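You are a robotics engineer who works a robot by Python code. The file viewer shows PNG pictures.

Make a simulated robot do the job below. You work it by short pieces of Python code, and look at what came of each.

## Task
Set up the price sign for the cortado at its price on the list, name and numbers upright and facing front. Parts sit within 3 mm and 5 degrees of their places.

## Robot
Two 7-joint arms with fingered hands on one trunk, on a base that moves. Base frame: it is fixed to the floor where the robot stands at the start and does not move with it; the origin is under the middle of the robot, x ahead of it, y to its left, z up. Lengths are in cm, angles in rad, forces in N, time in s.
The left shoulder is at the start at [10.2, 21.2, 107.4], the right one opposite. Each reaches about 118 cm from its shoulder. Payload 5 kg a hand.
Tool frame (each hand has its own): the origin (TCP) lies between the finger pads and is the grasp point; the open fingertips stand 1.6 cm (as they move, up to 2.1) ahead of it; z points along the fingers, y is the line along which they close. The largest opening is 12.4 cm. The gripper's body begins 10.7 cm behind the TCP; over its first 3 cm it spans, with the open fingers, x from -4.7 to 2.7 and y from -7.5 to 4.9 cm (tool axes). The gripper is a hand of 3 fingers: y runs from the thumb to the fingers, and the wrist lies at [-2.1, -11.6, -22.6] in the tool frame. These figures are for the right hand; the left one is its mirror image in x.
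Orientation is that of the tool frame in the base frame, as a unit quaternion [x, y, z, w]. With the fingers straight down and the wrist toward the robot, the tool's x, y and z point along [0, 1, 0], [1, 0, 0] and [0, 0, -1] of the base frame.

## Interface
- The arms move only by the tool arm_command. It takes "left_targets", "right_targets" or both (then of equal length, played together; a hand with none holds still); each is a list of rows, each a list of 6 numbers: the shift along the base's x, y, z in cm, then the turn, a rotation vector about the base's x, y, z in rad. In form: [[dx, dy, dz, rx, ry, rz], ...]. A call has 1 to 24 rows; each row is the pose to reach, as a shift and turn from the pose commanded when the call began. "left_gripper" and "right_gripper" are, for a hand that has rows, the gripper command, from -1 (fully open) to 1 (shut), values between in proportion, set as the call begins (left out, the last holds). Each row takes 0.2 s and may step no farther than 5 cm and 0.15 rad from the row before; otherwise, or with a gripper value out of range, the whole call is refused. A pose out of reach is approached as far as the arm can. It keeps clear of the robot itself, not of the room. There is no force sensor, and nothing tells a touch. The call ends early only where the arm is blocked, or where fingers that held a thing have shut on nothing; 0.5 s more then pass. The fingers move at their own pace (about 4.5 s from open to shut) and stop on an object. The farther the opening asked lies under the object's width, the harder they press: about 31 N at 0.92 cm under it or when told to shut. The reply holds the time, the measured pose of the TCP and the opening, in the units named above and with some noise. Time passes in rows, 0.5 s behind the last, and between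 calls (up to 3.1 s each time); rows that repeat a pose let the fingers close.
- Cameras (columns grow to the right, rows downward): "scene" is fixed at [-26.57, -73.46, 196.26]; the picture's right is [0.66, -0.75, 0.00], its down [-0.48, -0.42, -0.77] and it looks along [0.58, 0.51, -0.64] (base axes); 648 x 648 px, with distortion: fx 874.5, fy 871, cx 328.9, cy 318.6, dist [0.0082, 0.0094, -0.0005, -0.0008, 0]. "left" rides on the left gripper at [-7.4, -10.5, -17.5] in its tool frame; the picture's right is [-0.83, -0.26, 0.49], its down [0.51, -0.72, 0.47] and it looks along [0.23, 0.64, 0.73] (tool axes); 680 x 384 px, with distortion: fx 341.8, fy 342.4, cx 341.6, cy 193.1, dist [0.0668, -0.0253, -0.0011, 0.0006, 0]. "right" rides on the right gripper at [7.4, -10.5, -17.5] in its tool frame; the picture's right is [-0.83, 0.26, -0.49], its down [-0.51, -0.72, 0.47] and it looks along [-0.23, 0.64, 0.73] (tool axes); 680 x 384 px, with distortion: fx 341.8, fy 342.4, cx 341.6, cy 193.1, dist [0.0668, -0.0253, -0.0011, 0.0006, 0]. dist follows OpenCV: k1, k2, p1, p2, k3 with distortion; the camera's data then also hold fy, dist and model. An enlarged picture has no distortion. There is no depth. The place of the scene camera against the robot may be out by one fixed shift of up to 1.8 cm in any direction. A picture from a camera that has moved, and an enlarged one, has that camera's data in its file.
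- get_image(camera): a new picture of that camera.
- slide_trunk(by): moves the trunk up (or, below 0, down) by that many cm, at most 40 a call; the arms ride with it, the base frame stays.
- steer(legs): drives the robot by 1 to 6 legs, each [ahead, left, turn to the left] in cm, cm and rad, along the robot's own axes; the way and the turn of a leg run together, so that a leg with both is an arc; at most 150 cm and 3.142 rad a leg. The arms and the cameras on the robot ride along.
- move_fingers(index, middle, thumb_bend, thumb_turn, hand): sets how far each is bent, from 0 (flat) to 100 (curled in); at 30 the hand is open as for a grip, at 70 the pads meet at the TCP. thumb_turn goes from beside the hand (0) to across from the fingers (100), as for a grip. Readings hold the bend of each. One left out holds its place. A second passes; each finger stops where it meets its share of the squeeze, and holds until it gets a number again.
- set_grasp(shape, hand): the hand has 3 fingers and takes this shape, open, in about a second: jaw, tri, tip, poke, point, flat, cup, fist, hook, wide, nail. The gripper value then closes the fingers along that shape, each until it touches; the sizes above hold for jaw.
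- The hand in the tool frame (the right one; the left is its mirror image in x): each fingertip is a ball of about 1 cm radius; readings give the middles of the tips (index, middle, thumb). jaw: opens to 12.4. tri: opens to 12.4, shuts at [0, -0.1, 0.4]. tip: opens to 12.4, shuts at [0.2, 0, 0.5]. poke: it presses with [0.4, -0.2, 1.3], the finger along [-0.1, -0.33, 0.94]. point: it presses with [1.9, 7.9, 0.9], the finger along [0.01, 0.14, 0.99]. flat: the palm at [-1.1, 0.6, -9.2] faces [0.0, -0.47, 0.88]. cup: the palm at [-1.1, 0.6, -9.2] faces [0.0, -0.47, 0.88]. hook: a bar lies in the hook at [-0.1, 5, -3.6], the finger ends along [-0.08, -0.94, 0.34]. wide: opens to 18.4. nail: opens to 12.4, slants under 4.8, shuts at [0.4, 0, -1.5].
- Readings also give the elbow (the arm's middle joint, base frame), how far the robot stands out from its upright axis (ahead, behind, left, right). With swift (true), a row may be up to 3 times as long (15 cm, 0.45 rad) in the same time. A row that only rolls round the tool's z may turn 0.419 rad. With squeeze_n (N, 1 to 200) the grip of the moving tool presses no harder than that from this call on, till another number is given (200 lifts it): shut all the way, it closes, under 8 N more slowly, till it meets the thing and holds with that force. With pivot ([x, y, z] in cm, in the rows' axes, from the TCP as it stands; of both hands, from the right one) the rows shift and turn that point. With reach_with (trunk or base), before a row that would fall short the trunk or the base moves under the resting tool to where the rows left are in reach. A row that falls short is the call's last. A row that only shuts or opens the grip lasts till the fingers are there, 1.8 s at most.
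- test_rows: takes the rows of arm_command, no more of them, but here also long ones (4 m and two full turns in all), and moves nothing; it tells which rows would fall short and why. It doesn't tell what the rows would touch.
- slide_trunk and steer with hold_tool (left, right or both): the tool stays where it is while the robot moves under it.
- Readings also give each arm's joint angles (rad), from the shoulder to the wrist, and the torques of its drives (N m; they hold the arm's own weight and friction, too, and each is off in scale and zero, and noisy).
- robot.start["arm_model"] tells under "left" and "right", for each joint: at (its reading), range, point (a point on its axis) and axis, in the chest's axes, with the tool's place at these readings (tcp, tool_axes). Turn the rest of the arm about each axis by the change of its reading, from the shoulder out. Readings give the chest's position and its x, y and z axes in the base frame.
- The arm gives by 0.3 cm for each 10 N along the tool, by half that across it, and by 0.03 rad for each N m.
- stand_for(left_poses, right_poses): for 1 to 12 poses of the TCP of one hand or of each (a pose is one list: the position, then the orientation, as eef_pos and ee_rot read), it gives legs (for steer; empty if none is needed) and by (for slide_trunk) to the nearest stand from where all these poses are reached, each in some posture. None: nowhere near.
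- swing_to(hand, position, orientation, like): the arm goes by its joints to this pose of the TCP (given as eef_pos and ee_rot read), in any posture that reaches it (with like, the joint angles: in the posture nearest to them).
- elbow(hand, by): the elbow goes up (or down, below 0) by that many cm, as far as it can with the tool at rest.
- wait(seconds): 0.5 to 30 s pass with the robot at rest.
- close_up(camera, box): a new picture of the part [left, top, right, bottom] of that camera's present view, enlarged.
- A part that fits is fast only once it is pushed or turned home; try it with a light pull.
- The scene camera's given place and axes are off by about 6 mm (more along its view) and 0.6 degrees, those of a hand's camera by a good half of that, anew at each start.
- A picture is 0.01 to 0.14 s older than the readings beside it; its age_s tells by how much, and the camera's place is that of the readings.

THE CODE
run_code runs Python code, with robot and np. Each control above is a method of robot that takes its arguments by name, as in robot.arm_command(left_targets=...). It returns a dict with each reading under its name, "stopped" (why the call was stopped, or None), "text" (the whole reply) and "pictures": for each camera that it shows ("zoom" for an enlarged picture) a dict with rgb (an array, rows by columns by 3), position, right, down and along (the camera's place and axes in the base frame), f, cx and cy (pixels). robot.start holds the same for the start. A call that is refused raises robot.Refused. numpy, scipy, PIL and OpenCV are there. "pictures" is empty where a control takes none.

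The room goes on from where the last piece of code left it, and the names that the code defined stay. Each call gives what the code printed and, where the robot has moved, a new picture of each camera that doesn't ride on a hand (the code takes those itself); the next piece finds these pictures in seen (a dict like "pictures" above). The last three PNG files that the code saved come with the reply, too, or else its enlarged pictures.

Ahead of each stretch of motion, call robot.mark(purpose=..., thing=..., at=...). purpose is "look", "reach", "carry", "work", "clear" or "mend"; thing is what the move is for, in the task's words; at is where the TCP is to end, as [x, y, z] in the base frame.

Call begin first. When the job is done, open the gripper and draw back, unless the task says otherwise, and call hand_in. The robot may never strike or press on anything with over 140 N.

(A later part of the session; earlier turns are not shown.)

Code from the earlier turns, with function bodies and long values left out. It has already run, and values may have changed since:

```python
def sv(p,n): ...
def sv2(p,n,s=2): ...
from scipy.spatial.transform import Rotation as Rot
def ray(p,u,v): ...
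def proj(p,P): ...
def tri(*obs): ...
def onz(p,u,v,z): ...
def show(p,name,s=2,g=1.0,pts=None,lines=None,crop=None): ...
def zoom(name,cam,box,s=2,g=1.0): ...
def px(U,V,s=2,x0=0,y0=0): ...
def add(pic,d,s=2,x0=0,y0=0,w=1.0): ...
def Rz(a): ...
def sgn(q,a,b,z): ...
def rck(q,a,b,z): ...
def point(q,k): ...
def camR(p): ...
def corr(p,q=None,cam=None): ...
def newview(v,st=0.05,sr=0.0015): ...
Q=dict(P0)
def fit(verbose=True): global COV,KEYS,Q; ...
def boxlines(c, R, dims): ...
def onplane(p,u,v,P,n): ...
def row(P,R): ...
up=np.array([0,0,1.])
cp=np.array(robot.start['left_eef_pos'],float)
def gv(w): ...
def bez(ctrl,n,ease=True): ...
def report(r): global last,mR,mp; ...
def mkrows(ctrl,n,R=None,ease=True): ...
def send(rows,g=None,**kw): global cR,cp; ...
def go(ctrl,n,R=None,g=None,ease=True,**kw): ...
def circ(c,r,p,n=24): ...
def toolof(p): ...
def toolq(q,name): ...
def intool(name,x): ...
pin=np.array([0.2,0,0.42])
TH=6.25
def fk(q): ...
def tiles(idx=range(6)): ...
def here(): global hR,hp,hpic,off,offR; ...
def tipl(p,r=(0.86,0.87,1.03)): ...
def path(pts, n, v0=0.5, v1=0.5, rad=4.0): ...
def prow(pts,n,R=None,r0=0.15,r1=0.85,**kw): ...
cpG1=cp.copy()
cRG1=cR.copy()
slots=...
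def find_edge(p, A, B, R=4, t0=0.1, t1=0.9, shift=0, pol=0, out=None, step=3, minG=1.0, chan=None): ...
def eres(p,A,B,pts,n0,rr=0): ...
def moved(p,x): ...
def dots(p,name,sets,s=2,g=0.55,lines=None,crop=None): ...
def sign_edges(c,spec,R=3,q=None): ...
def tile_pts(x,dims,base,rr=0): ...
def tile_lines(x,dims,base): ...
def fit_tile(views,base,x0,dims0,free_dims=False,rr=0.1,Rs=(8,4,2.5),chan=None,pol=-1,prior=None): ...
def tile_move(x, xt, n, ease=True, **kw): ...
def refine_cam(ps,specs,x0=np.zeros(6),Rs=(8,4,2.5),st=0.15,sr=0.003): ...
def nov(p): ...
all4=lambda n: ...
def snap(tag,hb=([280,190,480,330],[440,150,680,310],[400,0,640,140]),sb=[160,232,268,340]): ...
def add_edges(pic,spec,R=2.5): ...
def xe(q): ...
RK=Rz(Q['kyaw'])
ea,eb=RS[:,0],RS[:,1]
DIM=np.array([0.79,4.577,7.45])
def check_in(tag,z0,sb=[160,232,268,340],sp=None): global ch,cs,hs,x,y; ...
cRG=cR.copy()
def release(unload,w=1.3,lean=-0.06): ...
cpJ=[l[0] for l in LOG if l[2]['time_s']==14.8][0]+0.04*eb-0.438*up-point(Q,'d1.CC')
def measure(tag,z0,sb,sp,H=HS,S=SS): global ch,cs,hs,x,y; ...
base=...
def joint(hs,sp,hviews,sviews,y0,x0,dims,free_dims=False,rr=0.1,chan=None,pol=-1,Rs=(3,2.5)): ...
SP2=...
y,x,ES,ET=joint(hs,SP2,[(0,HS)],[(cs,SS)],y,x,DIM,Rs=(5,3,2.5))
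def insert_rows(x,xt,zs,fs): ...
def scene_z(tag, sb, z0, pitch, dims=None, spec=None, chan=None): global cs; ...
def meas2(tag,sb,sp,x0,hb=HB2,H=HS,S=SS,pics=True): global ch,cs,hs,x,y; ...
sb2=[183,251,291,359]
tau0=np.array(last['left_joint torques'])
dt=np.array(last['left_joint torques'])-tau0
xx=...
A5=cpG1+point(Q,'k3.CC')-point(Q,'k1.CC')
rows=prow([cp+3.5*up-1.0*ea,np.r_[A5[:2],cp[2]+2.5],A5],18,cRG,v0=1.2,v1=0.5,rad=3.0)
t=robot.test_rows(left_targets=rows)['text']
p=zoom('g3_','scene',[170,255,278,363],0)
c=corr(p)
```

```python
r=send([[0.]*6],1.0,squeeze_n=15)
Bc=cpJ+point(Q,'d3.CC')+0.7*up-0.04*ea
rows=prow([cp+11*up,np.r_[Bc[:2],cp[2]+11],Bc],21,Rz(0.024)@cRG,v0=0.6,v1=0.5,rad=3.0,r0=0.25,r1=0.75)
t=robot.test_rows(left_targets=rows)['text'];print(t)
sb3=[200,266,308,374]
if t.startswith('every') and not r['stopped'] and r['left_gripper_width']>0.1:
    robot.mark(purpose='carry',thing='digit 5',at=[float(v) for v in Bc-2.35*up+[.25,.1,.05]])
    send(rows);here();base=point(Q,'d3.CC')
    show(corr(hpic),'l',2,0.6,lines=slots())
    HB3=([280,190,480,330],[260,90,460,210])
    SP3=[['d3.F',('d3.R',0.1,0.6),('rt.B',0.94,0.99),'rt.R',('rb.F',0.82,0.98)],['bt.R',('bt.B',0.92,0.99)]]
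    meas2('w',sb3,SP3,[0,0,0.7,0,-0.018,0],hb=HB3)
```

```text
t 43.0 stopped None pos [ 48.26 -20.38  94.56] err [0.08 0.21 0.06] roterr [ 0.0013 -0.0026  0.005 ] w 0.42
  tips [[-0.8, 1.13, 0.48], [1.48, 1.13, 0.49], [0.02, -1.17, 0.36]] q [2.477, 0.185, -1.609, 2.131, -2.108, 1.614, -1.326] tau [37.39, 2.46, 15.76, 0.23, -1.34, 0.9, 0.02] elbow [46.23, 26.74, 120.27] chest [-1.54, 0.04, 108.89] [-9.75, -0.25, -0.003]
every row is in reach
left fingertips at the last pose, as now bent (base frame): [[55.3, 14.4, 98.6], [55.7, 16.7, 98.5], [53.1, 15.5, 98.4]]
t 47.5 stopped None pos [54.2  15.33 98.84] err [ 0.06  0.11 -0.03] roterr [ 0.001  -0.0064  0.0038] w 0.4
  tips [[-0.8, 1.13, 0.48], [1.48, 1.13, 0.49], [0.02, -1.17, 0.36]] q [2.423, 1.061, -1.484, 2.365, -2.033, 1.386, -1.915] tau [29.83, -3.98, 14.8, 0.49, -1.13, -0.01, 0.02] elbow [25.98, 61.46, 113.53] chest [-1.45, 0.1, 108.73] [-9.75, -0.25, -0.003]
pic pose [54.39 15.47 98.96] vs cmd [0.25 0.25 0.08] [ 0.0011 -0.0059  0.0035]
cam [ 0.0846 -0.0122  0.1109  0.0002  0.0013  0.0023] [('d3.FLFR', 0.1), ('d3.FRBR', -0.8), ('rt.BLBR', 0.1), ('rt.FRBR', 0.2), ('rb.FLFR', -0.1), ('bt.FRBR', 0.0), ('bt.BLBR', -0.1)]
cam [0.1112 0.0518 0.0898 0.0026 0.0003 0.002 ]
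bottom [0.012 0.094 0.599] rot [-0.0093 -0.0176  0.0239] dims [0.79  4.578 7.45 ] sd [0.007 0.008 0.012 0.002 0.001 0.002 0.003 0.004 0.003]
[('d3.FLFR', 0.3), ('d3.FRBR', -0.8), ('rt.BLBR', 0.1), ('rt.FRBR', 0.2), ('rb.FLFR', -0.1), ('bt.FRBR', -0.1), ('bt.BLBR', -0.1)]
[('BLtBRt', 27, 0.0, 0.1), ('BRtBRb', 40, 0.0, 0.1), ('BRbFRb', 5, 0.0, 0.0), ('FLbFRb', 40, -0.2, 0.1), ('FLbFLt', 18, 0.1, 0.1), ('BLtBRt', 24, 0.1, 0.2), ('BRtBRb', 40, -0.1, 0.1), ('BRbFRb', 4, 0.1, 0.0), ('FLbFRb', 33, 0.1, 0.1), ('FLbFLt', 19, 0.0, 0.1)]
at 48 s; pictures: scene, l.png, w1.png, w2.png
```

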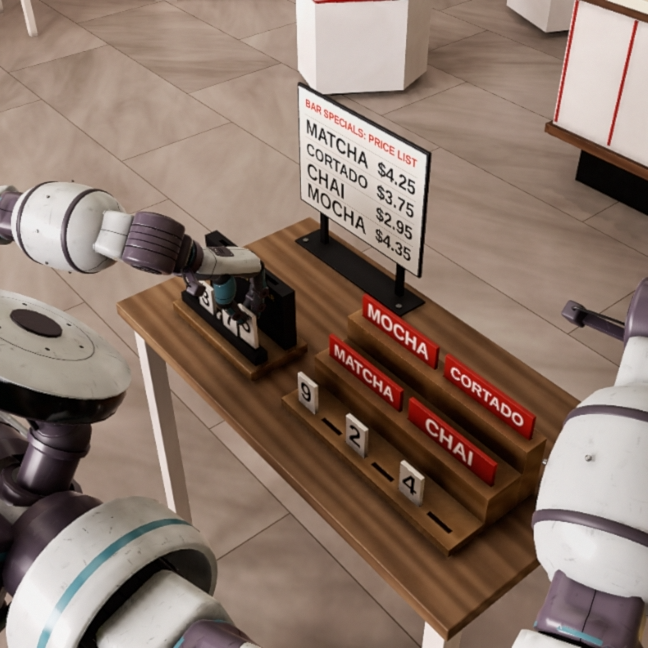

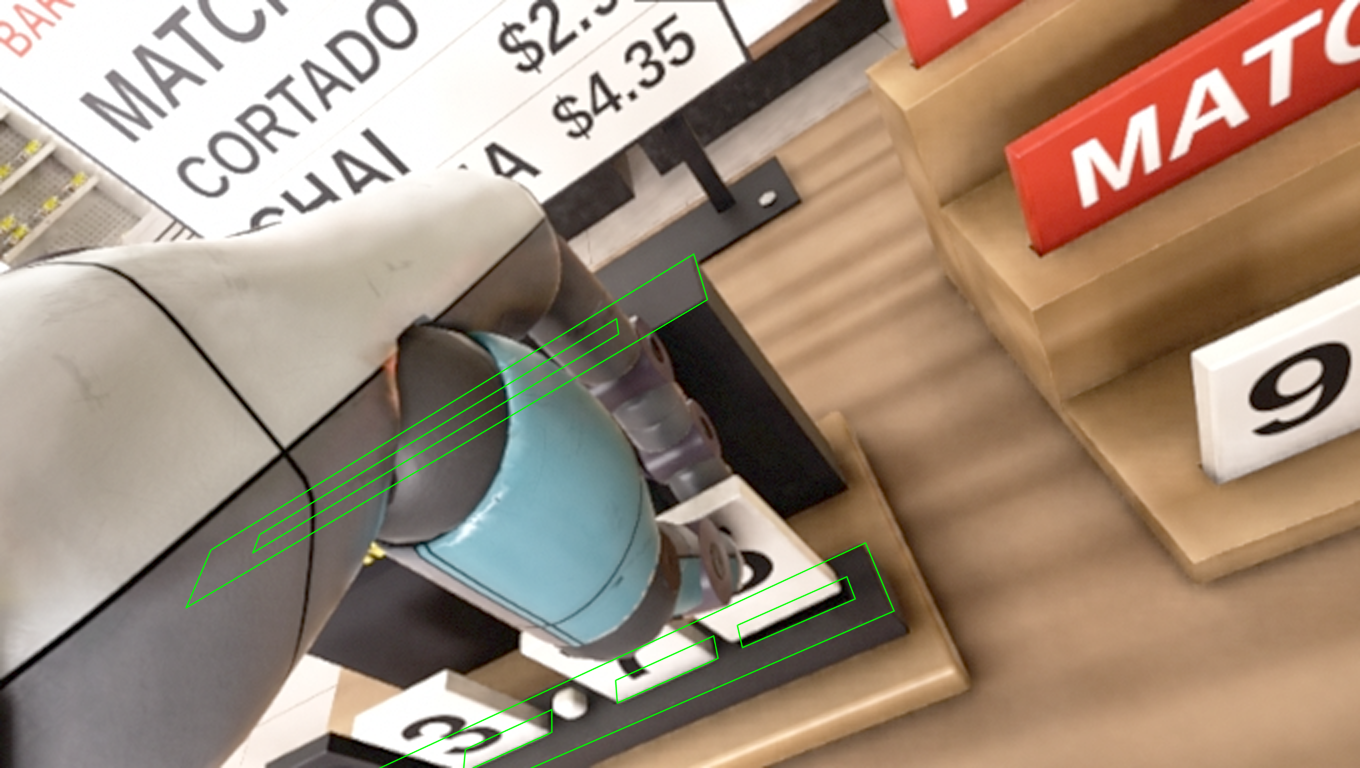

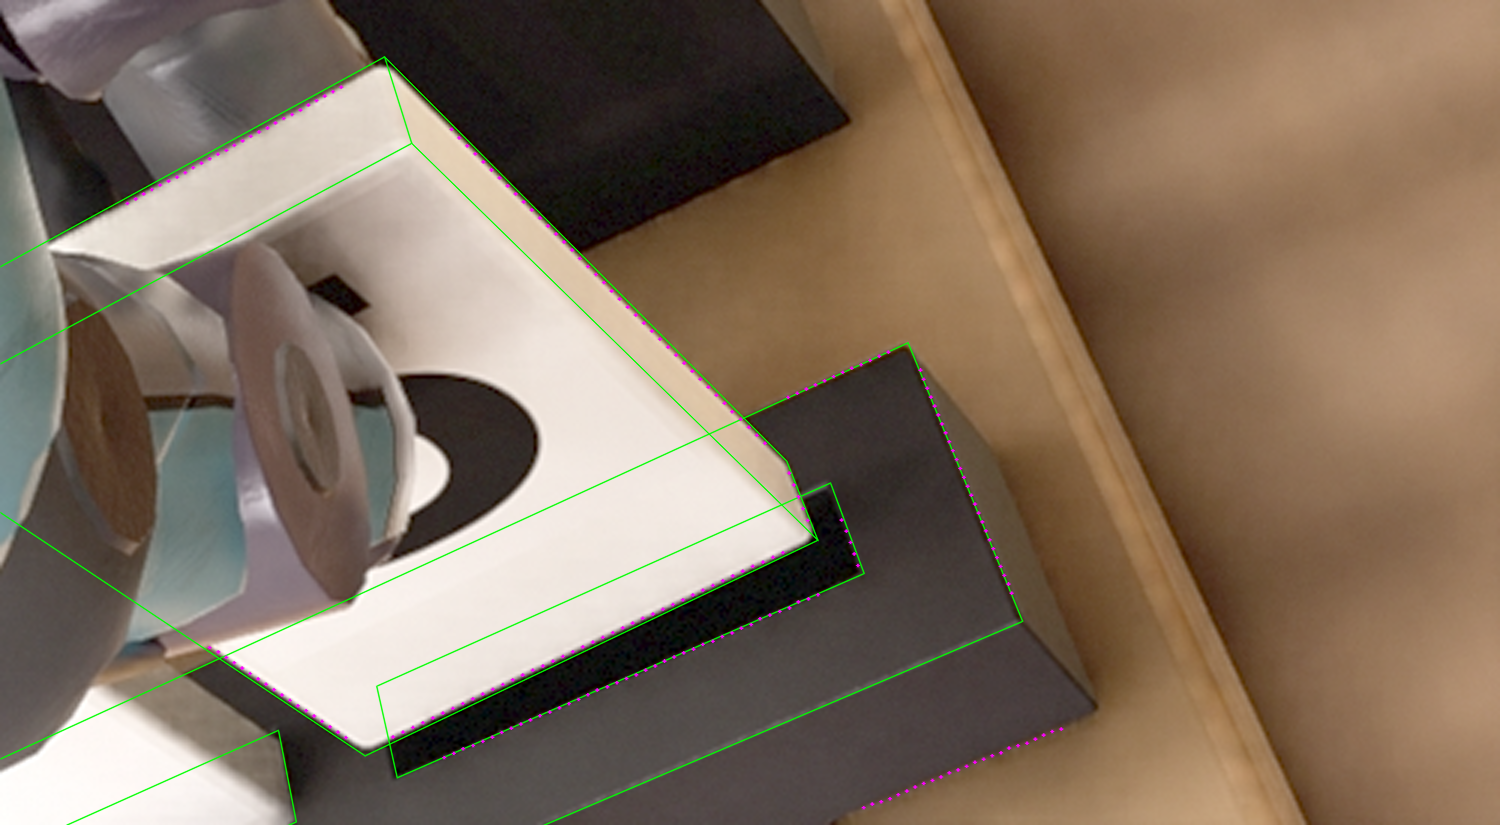

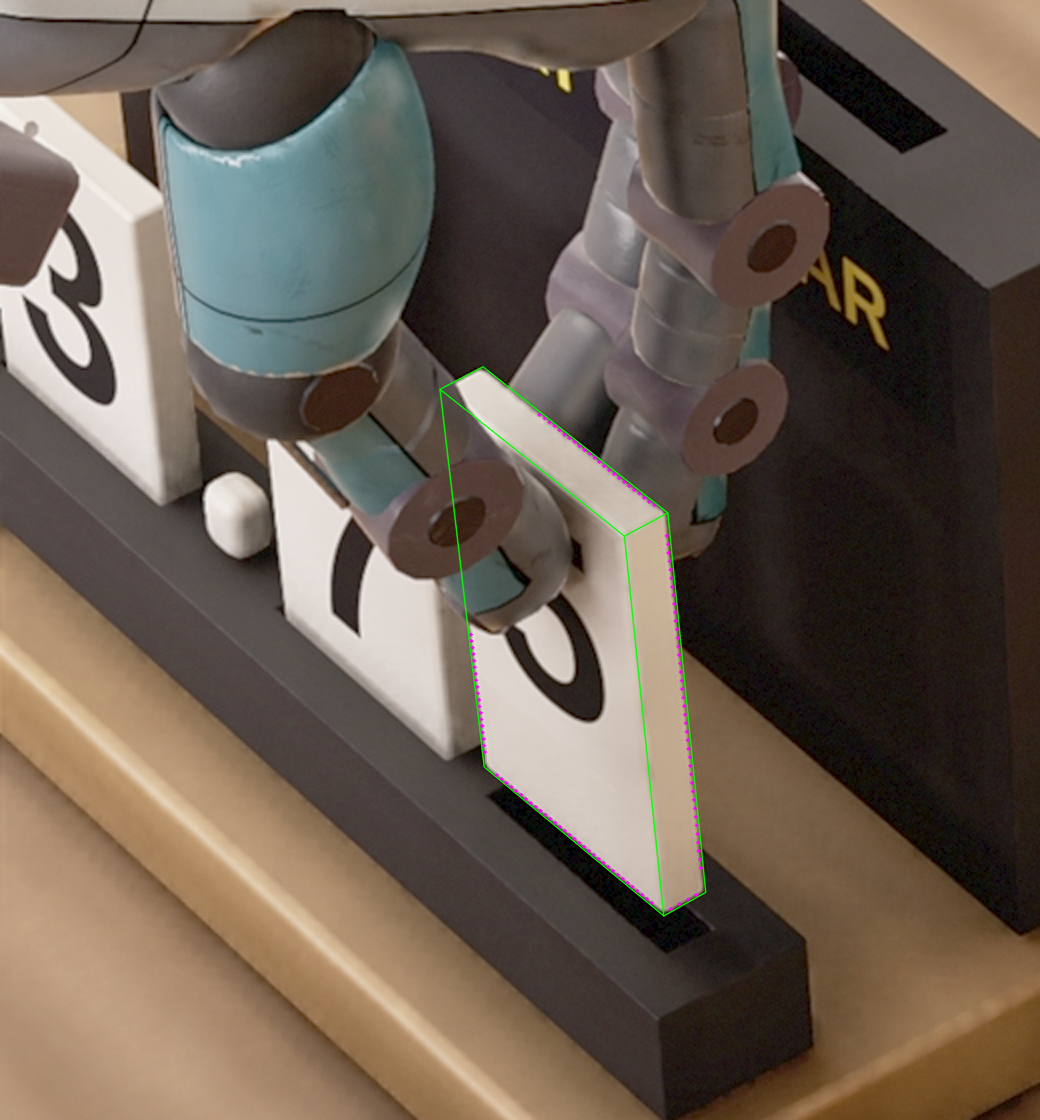

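```python
send(insert_rows(x,[-0.01,0.005,0,0,-0.02,0],[0.45,0.28,0.18],[0.5,0.9,1]));here()
meas2('x',sb3,SP3,[0,0,0.18,0,-0.02,0],hb=HB3)
if abs(x[0]+0.01)<0.04 and abs(x[1])<0.05 and abs(x[5])<0.008:
    tau0=np.array(last['left_joint torques'])
    send(insert_rows(x,[-0.012,0.005,0,x[3],x[4],x[5]],[0.05,-0.12,-0.32],[1,1,1]));here()
    dt=np.array(last['left_joint torques'])-tau0;print('dtau',dt.round(1))
    xx=scene_z('q1',sb3,-0.3,-0.02)
    if xx[2]<-0.2 and dt[2]>-1.3:
        robot.mark(purpose='work',thing='digit 5',at=[float(v) for v in hp-1.33*up])
        go([cp-1.6*up+0.02*ea],4);here();print('dtau',(np.array(last['left_joint torques'])-tau0).round(1))
        xx=scene_z('q2',sb3,-1.6,-0.02)
```

```text
t 48.4 stopped None pos [54.38 15.25 98.39] err [ 0.3   0.17 -0.06] roterr [-0.0018 -0.0089  0.011 ] w 0.34
  tips [[-0.8, 1.13, 0.48], [1.6, 1.2, 0.39], [0.02, -1.17, 0.36]] q [2.414, 1.061, -1.487, 2.37, -2.047, 1.375, -1.925] tau [30.27, -4.67, 14.83, 0.16, -1.18, -0.01, 0.03] elbow [25.95, 61.14, 113.27] chest [-1.45, 0.1, 108.73] [-9.75, -0.25, -0.003]
pic pose [54.41 15.15 98.6 ] vs cmd [0.33 0.07 0.15] [-0.0013 -0.0092  0.0095]
cam [ 7.090e-02  1.739e-01  1.378e-01 -1.000e-04 -4.000e-04  1.100e-03] [('d3.FLFR', -0.1), ('d3.FRBR', -0.9), ('rt.BLBR', 0.1), ('rt.FRBR', 0.3), ('rb.FLFR', 0.1), ('bt.FRBR', -0.0), ('bt.BLBR', 0.1)]
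cam [0.0546 0.1922 0.1384 0.0006 0.0003 0.0011]
bottom [0.149 0.073 0.142] rot [ 0.0119 -0.0416  0.0211] dims [0.791 4.579 7.45 ] sd [0.007 0.009 0.012 0.002 0.001 0.002 0.003 0.005 0.003]
[('d3.FLFR', -0.1), ('d3.FRBR', -0.9), ('rt.BLBR', -0.0), ('rt.FRBR', 0.3), ('rb.FLFR', 0.1), ('bt.FRBR', -0.1), ('bt.BLBR', -0.1)]
[('BLtBRt', 27, 0.0, 0.2), ('BRtBRb', 40, 0.1, 0.1), ('BRbFRb', 5, 0.1, 0.1), ('FLbFRb', 40, -0.1, 0.1), ('FLbFLt', 17, 0.1, 0.2), ('BLtBRt', 24, 0.1, 0.1), ('BRtBRb', 40, -0.1, 0.2), ('BRbFRb', 4, 0.1, 0.0), ('FLbFRb', 33, -0.1, 0.1), ('FLbFLt', 18, -0.1, 0.1)]
at 48 s; pictures: scene, x1.png, x2.png
```

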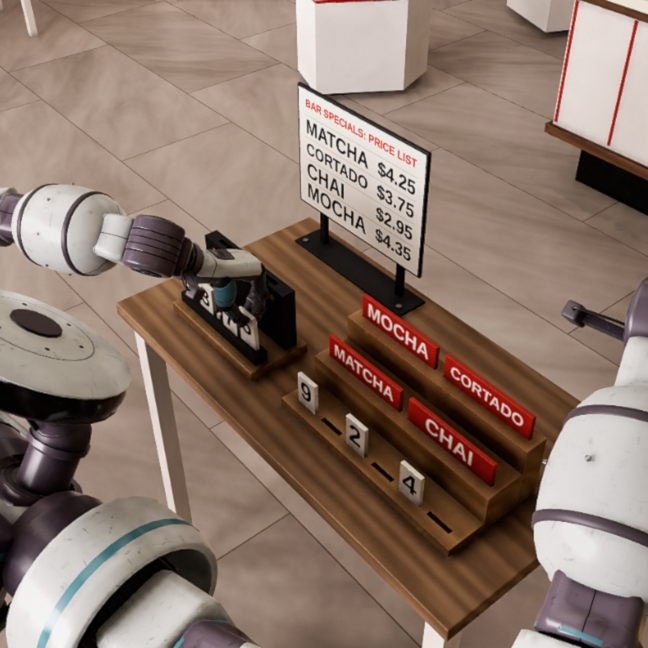

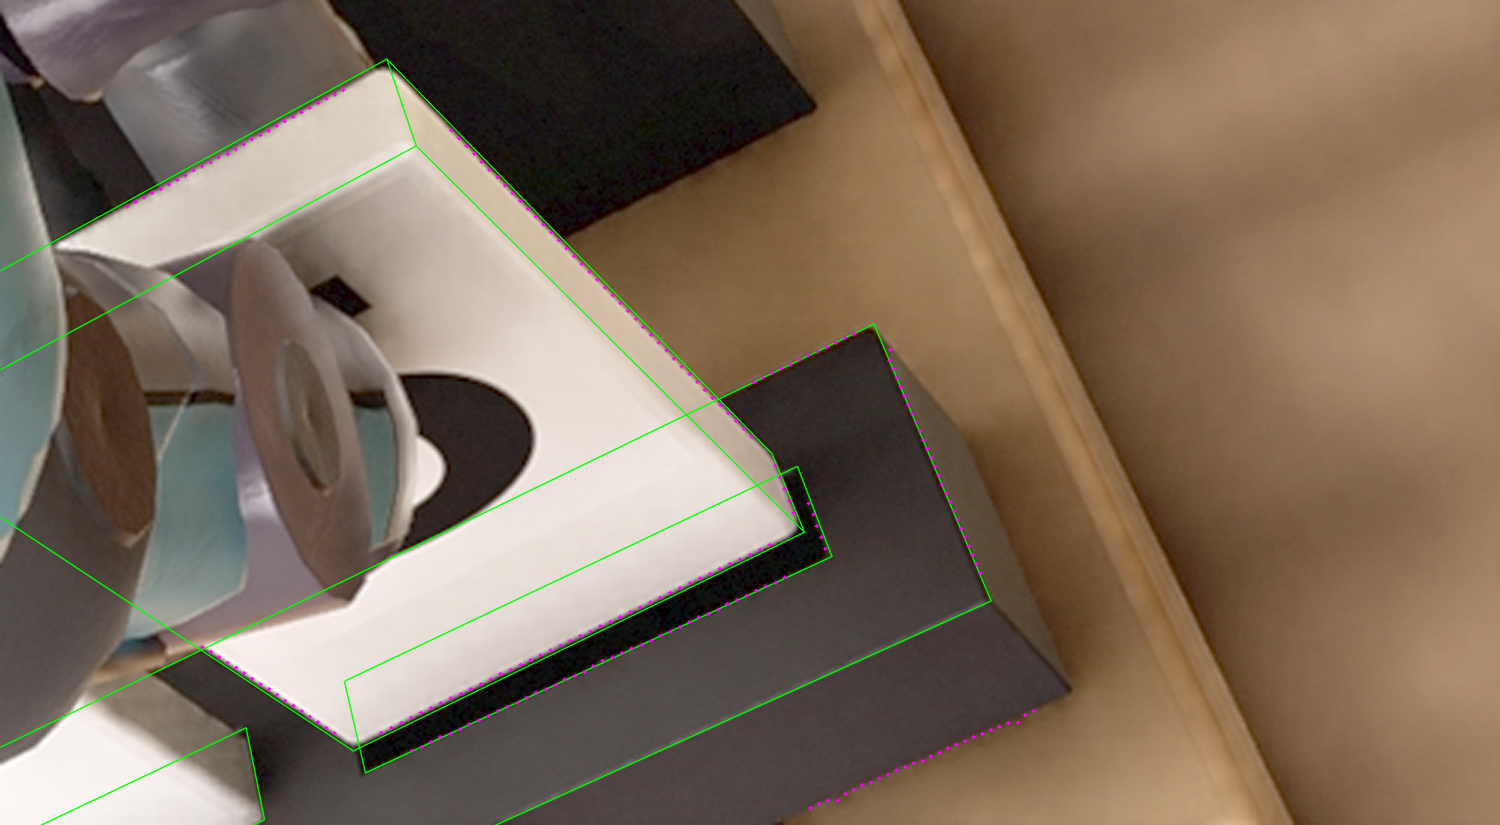

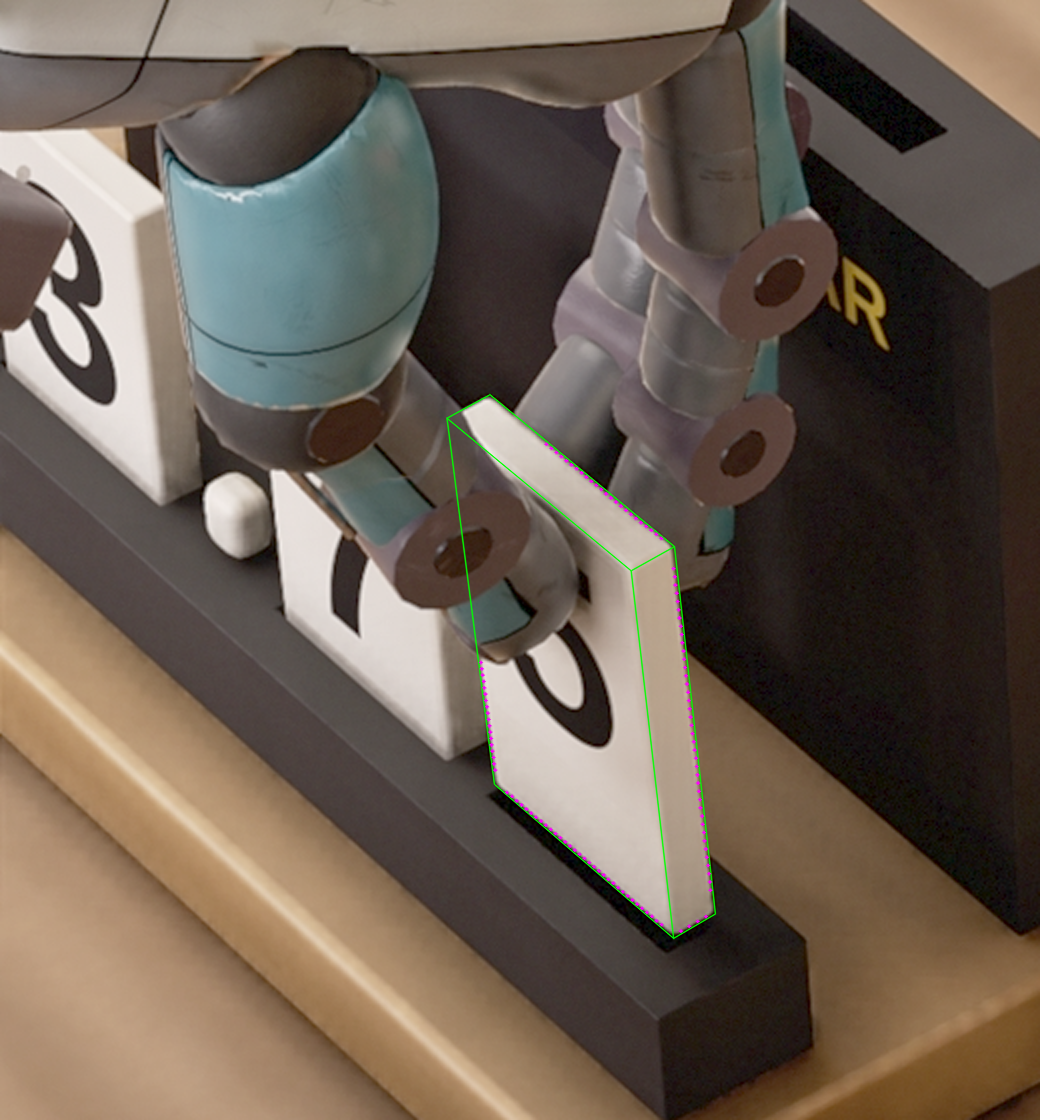

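```python
def try_insert(tag,sb,sp,hb,pitch,thing):
    global xx
    meas2(tag,sb,sp,[0,0,0.15,0,pitch,0],hb=hb)
    if abs(x[0]+0.01)+2.3*abs(x[5])<0.05 and abs(x[1])<0.05:
        tau0=np.array(last['left_joint torques'])
        send(insert_rows(x,[-0.012,0.005,0,x[3],x[4],x[5]],[0.03,-0.13,-0.32],[1,1,1]));here()
        dt=np.array(last['left_joint torques'])-tau0;print('dtau',dt.round(1))
        xx=scene_z('q1',sb,-0.3,pitch)
        if xx[2]<-0.2 and dt[2]>-1.3:
            robot.mark(purpose='work',thing=thing,at=[float(v) for v in hp-1.33*up])
            go([cp-1.6*up-pitch*ea],4);here();print('dtau',(np.array(last['left_joint torques'])-tau0).round(1))
            xx=scene_z('q2',sb,-1.6,pitch)
send(insert_rows(x,[-0.01,0.005,0,0,-0.034,0],[0.15,0.15],[0.6,1]));here()
try_insert('y',sb3,SP3,HB3,-0.034,'digit 5')
```

```text
t 49.1 stopped None pos [54.13 15.27 98.47] err [0.15 0.15 0.  ] roterr [-0.0005 -0.0063  0.009 ] w 0.36
  tips [[-0.8, 1.13, 0.48], [1.6, 1.2, 0.39], [0.02, -1.17, 0.36]] q [2.412, 1.072, -1.48, 2.365, -2.023, 1.353, -1.953] tau [29.31, -4.07, 14.97, 0.25, -1.01, -0.13, -0.05] elbow [25.61, 61.36, 113.14] chest [-1.45, 0.1, 108.73] [-9.75, -0.25, -0.003]
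pic pose [54.2  15.21 98.5 ] vs cmd [0.22 0.09 0.03] [-0.0024 -0.0066  0.0096]
cam [-0.0377 -0.0293  0.0813  0.0003  0.0001  0.0037] [('d3.FLFR', 0.1), ('d3.FRBR', -0.7), ('rt.BLBR', 0.1), ('rt.FRBR', 0.3), ('rb.FLFR', -0.1), ('bt.FRBR', -0.0), ('bt.BLBR', 0.0)]
cam [-0.0288  0.0239  0.0688  0.0023 -0.0002  0.0036]
bottom [-0.025 -0.021  0.249] rot [ 0.0005 -0.0335 -0.0012] dims [0.791 4.578 7.45 ] sd [0.007 0.008 0.012 0.002 0.001 0.002 0.003 0.004 0.003]
[('d3.FLFR', 0.1), ('d3.FRBR', -0.7), ('rt.BLBR', 0.1), ('rt.FRBR', 0.3), ('rb.FLFR', -0.1), ('bt.FRBR', -0.0), ('bt.BLBR', -0.1)]
[('BLtBRt', 27, 0.0, 0.2), ('BRtBRb', 40, 0.0, 0.1), ('BRbFRb', 5, 0.1, 0.1), ('FLbFRb', 40, -0.1, 0.1), ('FLbFLt', 17, 0.1, 0.1), ('BLtBRt', 24, 0.1, 0.2), ('BRtBRb', 40, -0.1, 0.2), ('BRbFRb', 4, 0.1, 0.1), ('FLbFRb', 33, 0.1, 0.1), ('FLbFLt', 18, 0.0, 0.1)]
t 50.2 stopped None pos [54.03 15.28 97.97] err [0.04 0.14 0.07] roterr [-0.0033 -0.0061  0.0088] w 0.36
  tips [[-0.8, 1.13, 0.48], [1.6, 1.2, 0.39], [0.02, -1.17, 0.36]] q [2.4, 1.075, -1.484, 2.368, -2.039, 1.347, -1.95] tau [29.62, -4.5, 14.61, 0.32, -1.15, -0.15, 0.02] elbow [25.64, 61.5, 113.08] chest [-1.46, 0.11, 108.73] [-9.75, -0.25, -0.003]
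pic pose [54.31 15.13 97.92] vs cmd [ 0.32 -0.01  0.02] [-0.0021 -0.0084  0.0083]
dtau [ 0.3 -0.4 -0.4  0.1 -0.1 -0.   0.1]
bottom a,b,z [-0.021  0.011 -0.32 ] rot [-0.0019 -0.0404 -0.001 ] dims [0.79  4.577 7.45 ]
 sd [0.036 0.042 0.091 0.009 0.008 0.007 0.002 0.002 0.002]
 edges [('BLtBRt', 24, 0.01, 0.15), ('BRtBRb', 34, 0.05, 0.1)]
t 51.3 stopped None pos [54.1  15.24 96.39] err [0.07 0.1  0.09] roterr [-0.0021 -0.0076  0.0089] w 0.39
  tips [[-0.8, 1.13, 0.48], [1.6, 1.2, 0.39], [0.02, -1.17, 0.36]] q [2.374, 1.079, -1.494, 2.377, -2.073, 1.337, -1.939] tau [27.53, -3.28, 12.93, 1.93, -0.6, 0.11, -0.02] elbow [25.31, 61.26, 112.08] chest [-1.49, 0.09, 108.74] [-9.75, -0.25, -0.003]
pic pose [54.14 15.28 96.54] vs cmd [0.11 0.14 0.24] [-0.0005 -0.01    0.0094]
dtau [-1.8  0.8 -2.   1.7  0.4  0.2  0. ]
bottom a,b,z [ 0.035 -0.016 -1.755] rot [-0.     -0.0482  0.002 ] dims [0.79  4.577 7.45 ]
 sd [0.045 0.049 0.098 0.009 0.008 0.007 0.002 0.002 0.002]
 edges [('BLtBRt', 24, -0.0, 0.14), ('BRtBRb', 33, 0.02, 0.13)]
at 51 s; pictures: scene, y2.png, q1.png, q2.png
```

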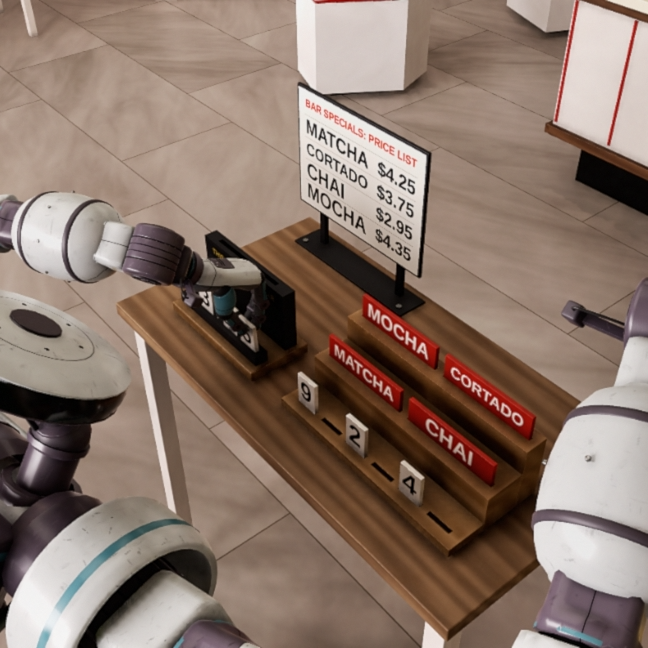

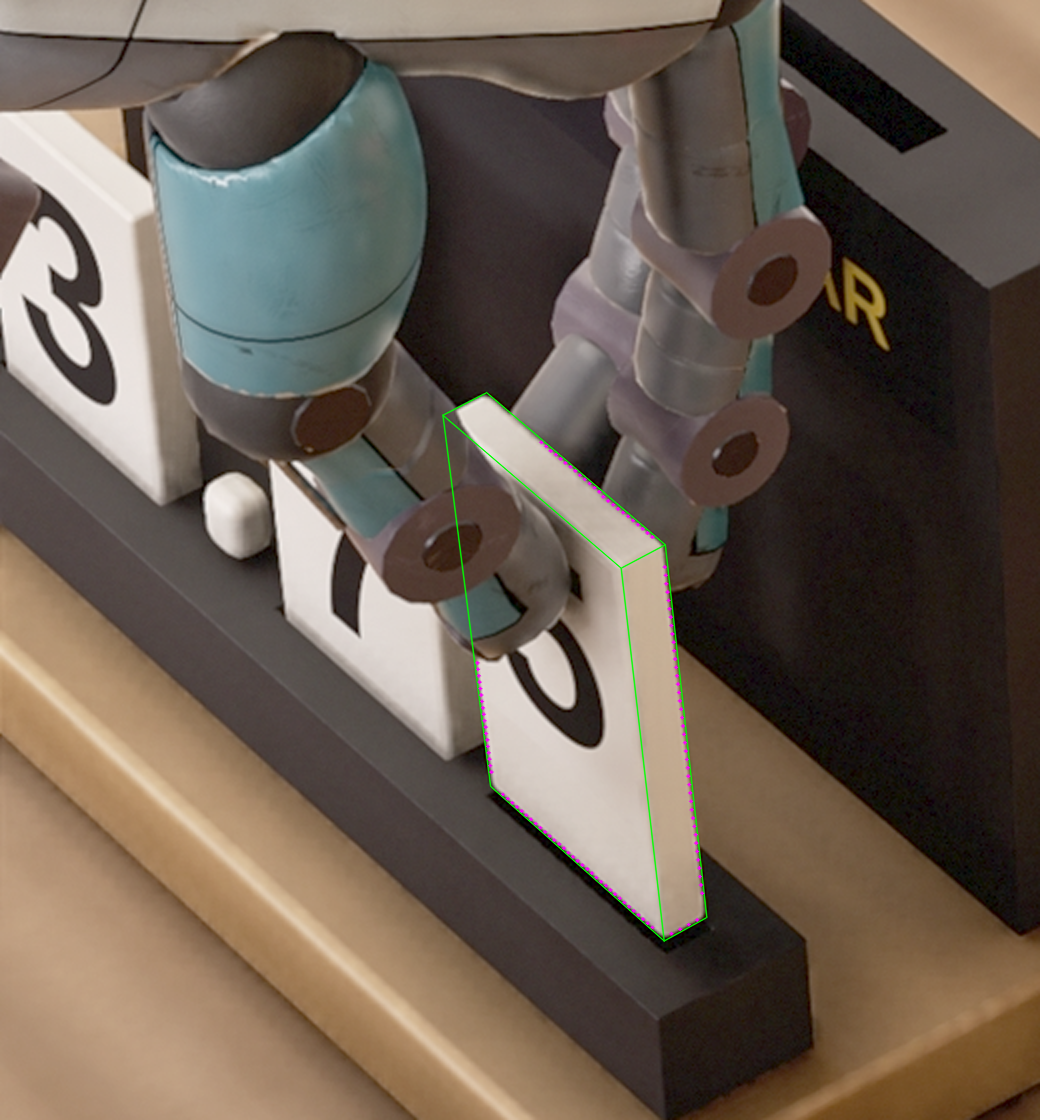

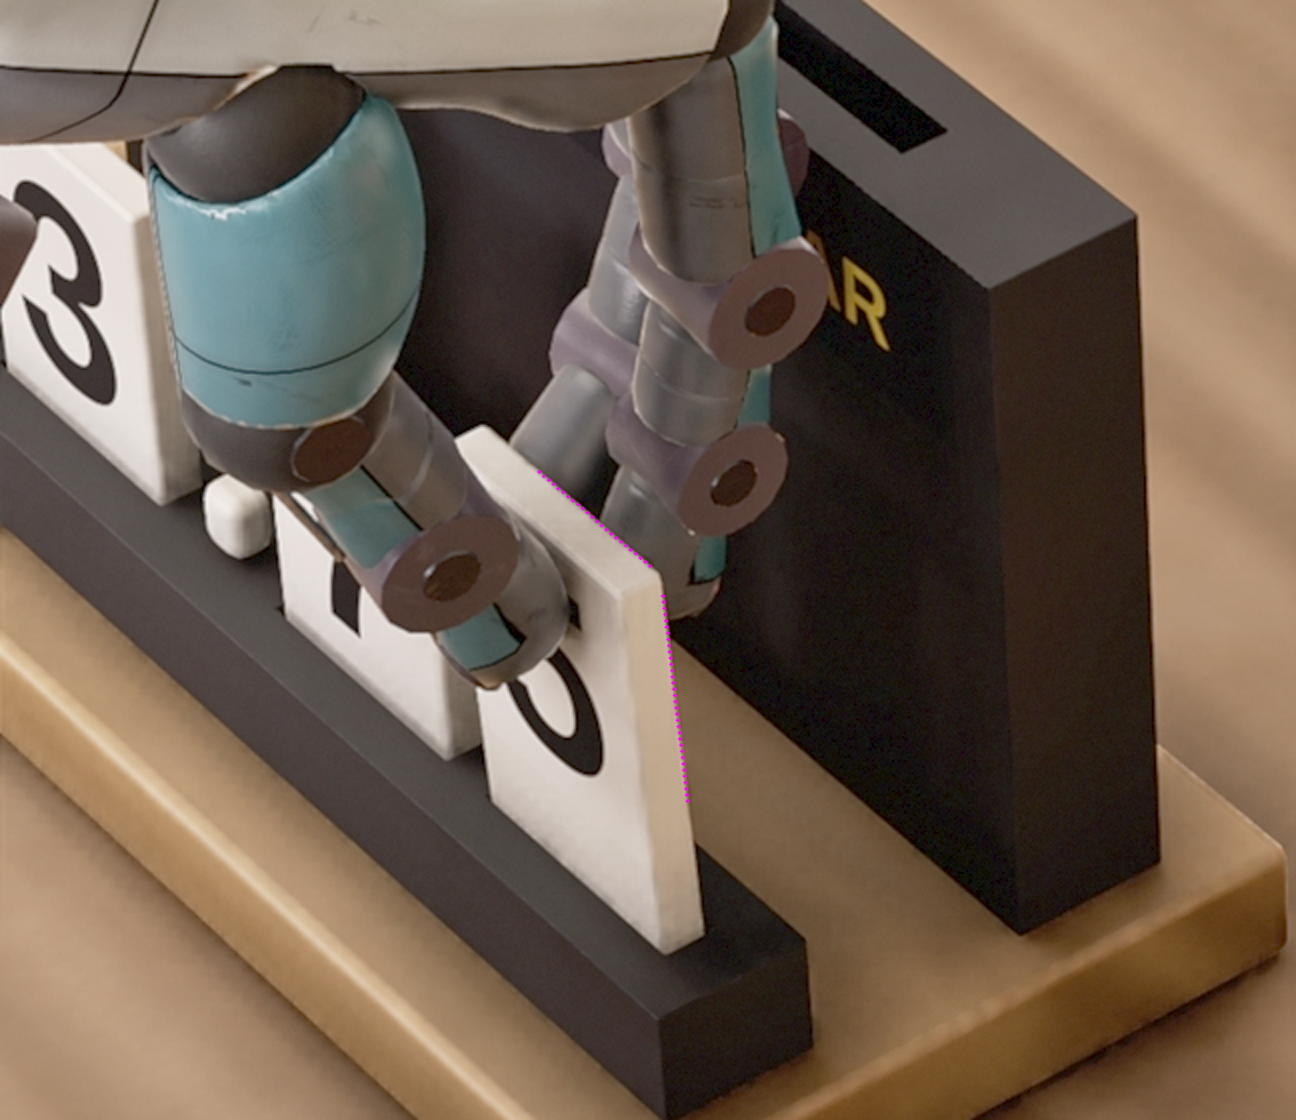

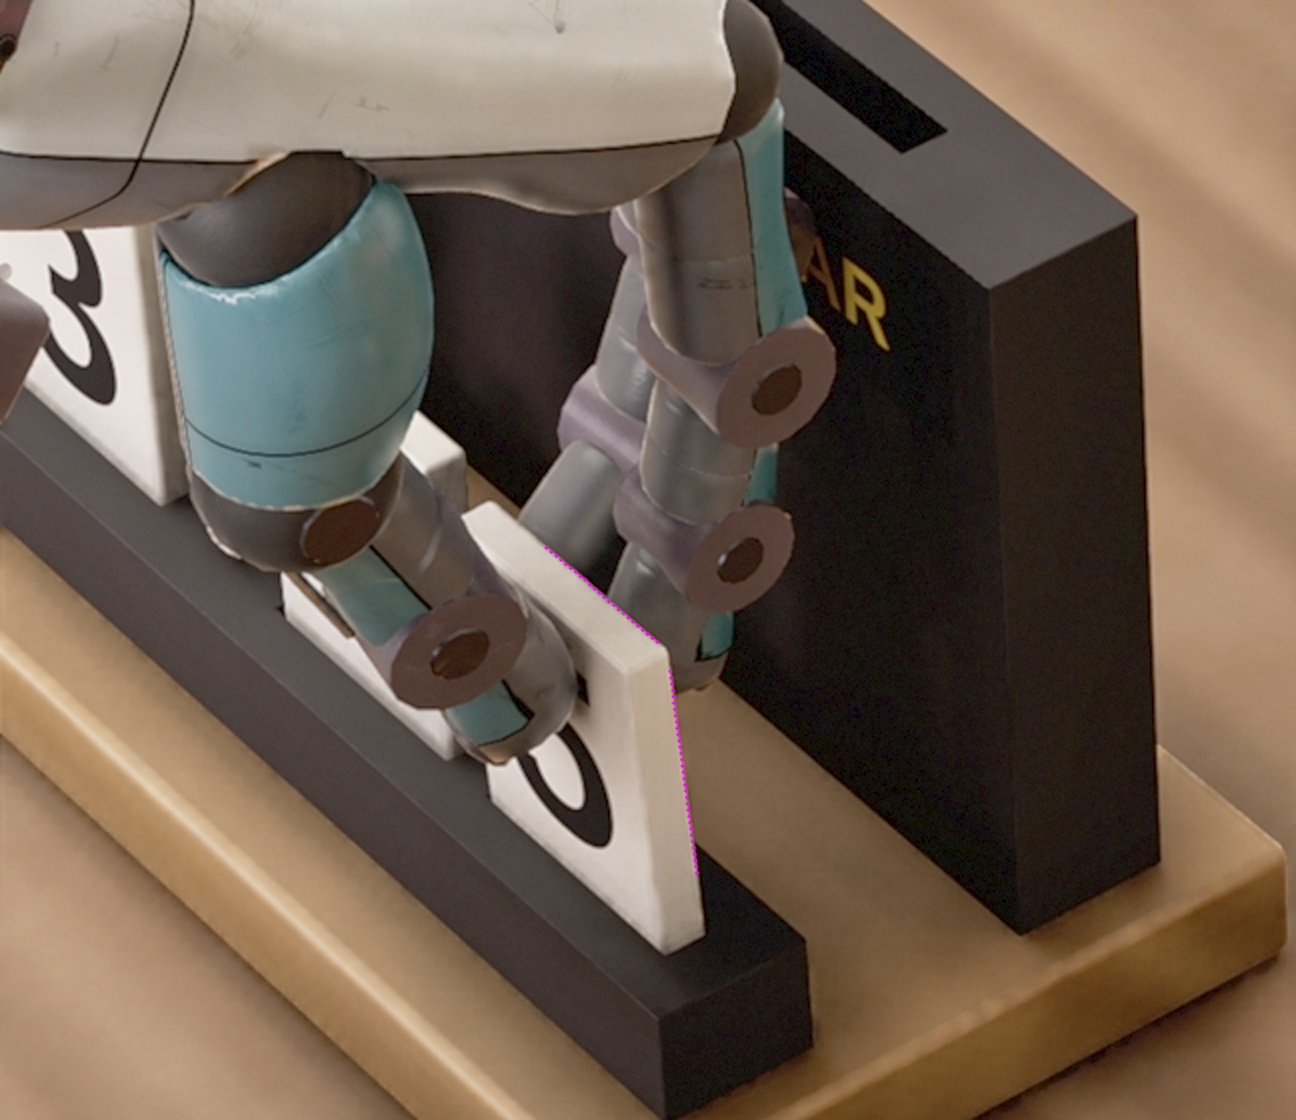

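```python
robot.mark(purpose='clear',thing='digit 5',at=[float(v) for v in hp+3.5*up])
release(0.2,lean=-0.06)
RN=Rot.from_rotvec(0.09*eb).as_matrix()@Rz(-0.008)@cRG
pinw=cRG1@pin
AN=cpG1+pinw-point(Q,'k1.CC')-(TH-1.0)*up+point(Q,'co.CC')+(4.53-1.45)*up-RN@pin+0.1*eb
print(AN)
rows=prow([cp+9.5*up-1.0*ea,np.r_[AN[:2],cp[2]+10],AN],19,RN,v0=1.3,v1=0.5,rad=3.0,r0=0.2,r1=0.8)
print(np.array(rows)[:,:3].round(1).tolist())
t=robot.test_rows(left_targets=rows)['text'];print(t)
NL=lambda:boxlines(point(Q,'co.CC')+4.53*up,RK,(0.79,17.9,4.53))
if t.startswith('every') and not last['stopped']:
    robot.mark(purpose='reach',thing='CORTADO name plate',at=[float(v) for v in AN+[.2,.1,0.1]])
    send(rows,gv(2.4));here()
    p=zoom('g1_','left',[280,130,600,330],0);c=corr(p);show(c,'g1',2,0.65,lines=tipl(c)+NL())
    p=zoom('g2_','scene',[430,330,550,450],0);c=corr(p);show(c,'g2',2,0.65,lines=tipl(c)+NL())
```

```text
t 52.8 stopped None pos [ 54.02  15.25 100.09] err [0.14 0.09 0.09] roterr [ 0.0046 -0.0008  0.0108] w 1.24
  tips [[-0.82, 1.61, 0.53], [1.63, 1.63, 0.45], [-0.05, -1.67, 0.23]] q [2.436, 1.086, -1.471, 2.388, -2.049, 1.349, -1.939] tau [29.32, -5.59, 14.33, -0.23, -1.0, -0.02, -0.03] elbow [25.27, 61.8, 113.62] chest [-1.38, 0.04, 108.78] [-9.75, -0.25, -0.003]
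[ 61.7905733  -29.73974056 103.02596505]
[[-0.1, 0.0, 1.3], [-0.3, 0.1, 2.9], [-0.5, 0.1, 5.0], [-0.7, -0.2, 7.7], [-0.3, -3.3, 9.4], [0.6, -7.7, 9.6], [1.4, -12.1, 9.6], [2.3, -16.5, 9.7], [3.2, -20.8, 9.7], [4.0, -25.1, 9.8], [4.8, -29.4, 9.8], [5.7, -33.6, 9.9], [6.5, -37.8, 9.9], [7.3, -41.9, 9.7], [7.8, -44.6, 8.2], [7.9, -44.9, 6.0], [7.9, -44.9, 4.5], [7.9, -44.9, 3.6], [7.9, -44.9, 3.0]]
every row is in reach
left fingertips at the last pose, as now bent (base frame): [[63.4, -30.6, 102.6], [63.8, -28.3, 102.6], [60.2, -29.3, 102.7]]
t 56.9 stopped None pos [ 62.01 -29.55 103.09] err [0.22 0.19 0.06] roterr [ 0.0061 -0.0091  0.0058] w 2.38
  tips [[-0.8, 2.23, 0.55], [1.66, 2.17, 0.48], [-0.02, -2.29, 0.27]] q [2.522, 0.024, -1.539, 1.574, -1.95, 1.485, -1.719] tau [41.99, 5.93, 16.94, -0.09, -1.08, 0.2, -0.04] elbow [45.96, 18.76, 122.48] chest [-1.43, 0.01, 108.76] [-9.75, -0.25, -0.003]
pic pose [ 62.13 -29.53 103.03] vs cmd [0.34 0.21 0.01] [ 0.0044 -0.0081  0.0033]
at 57 s; pictures: scene, g1.png, g2.png
```

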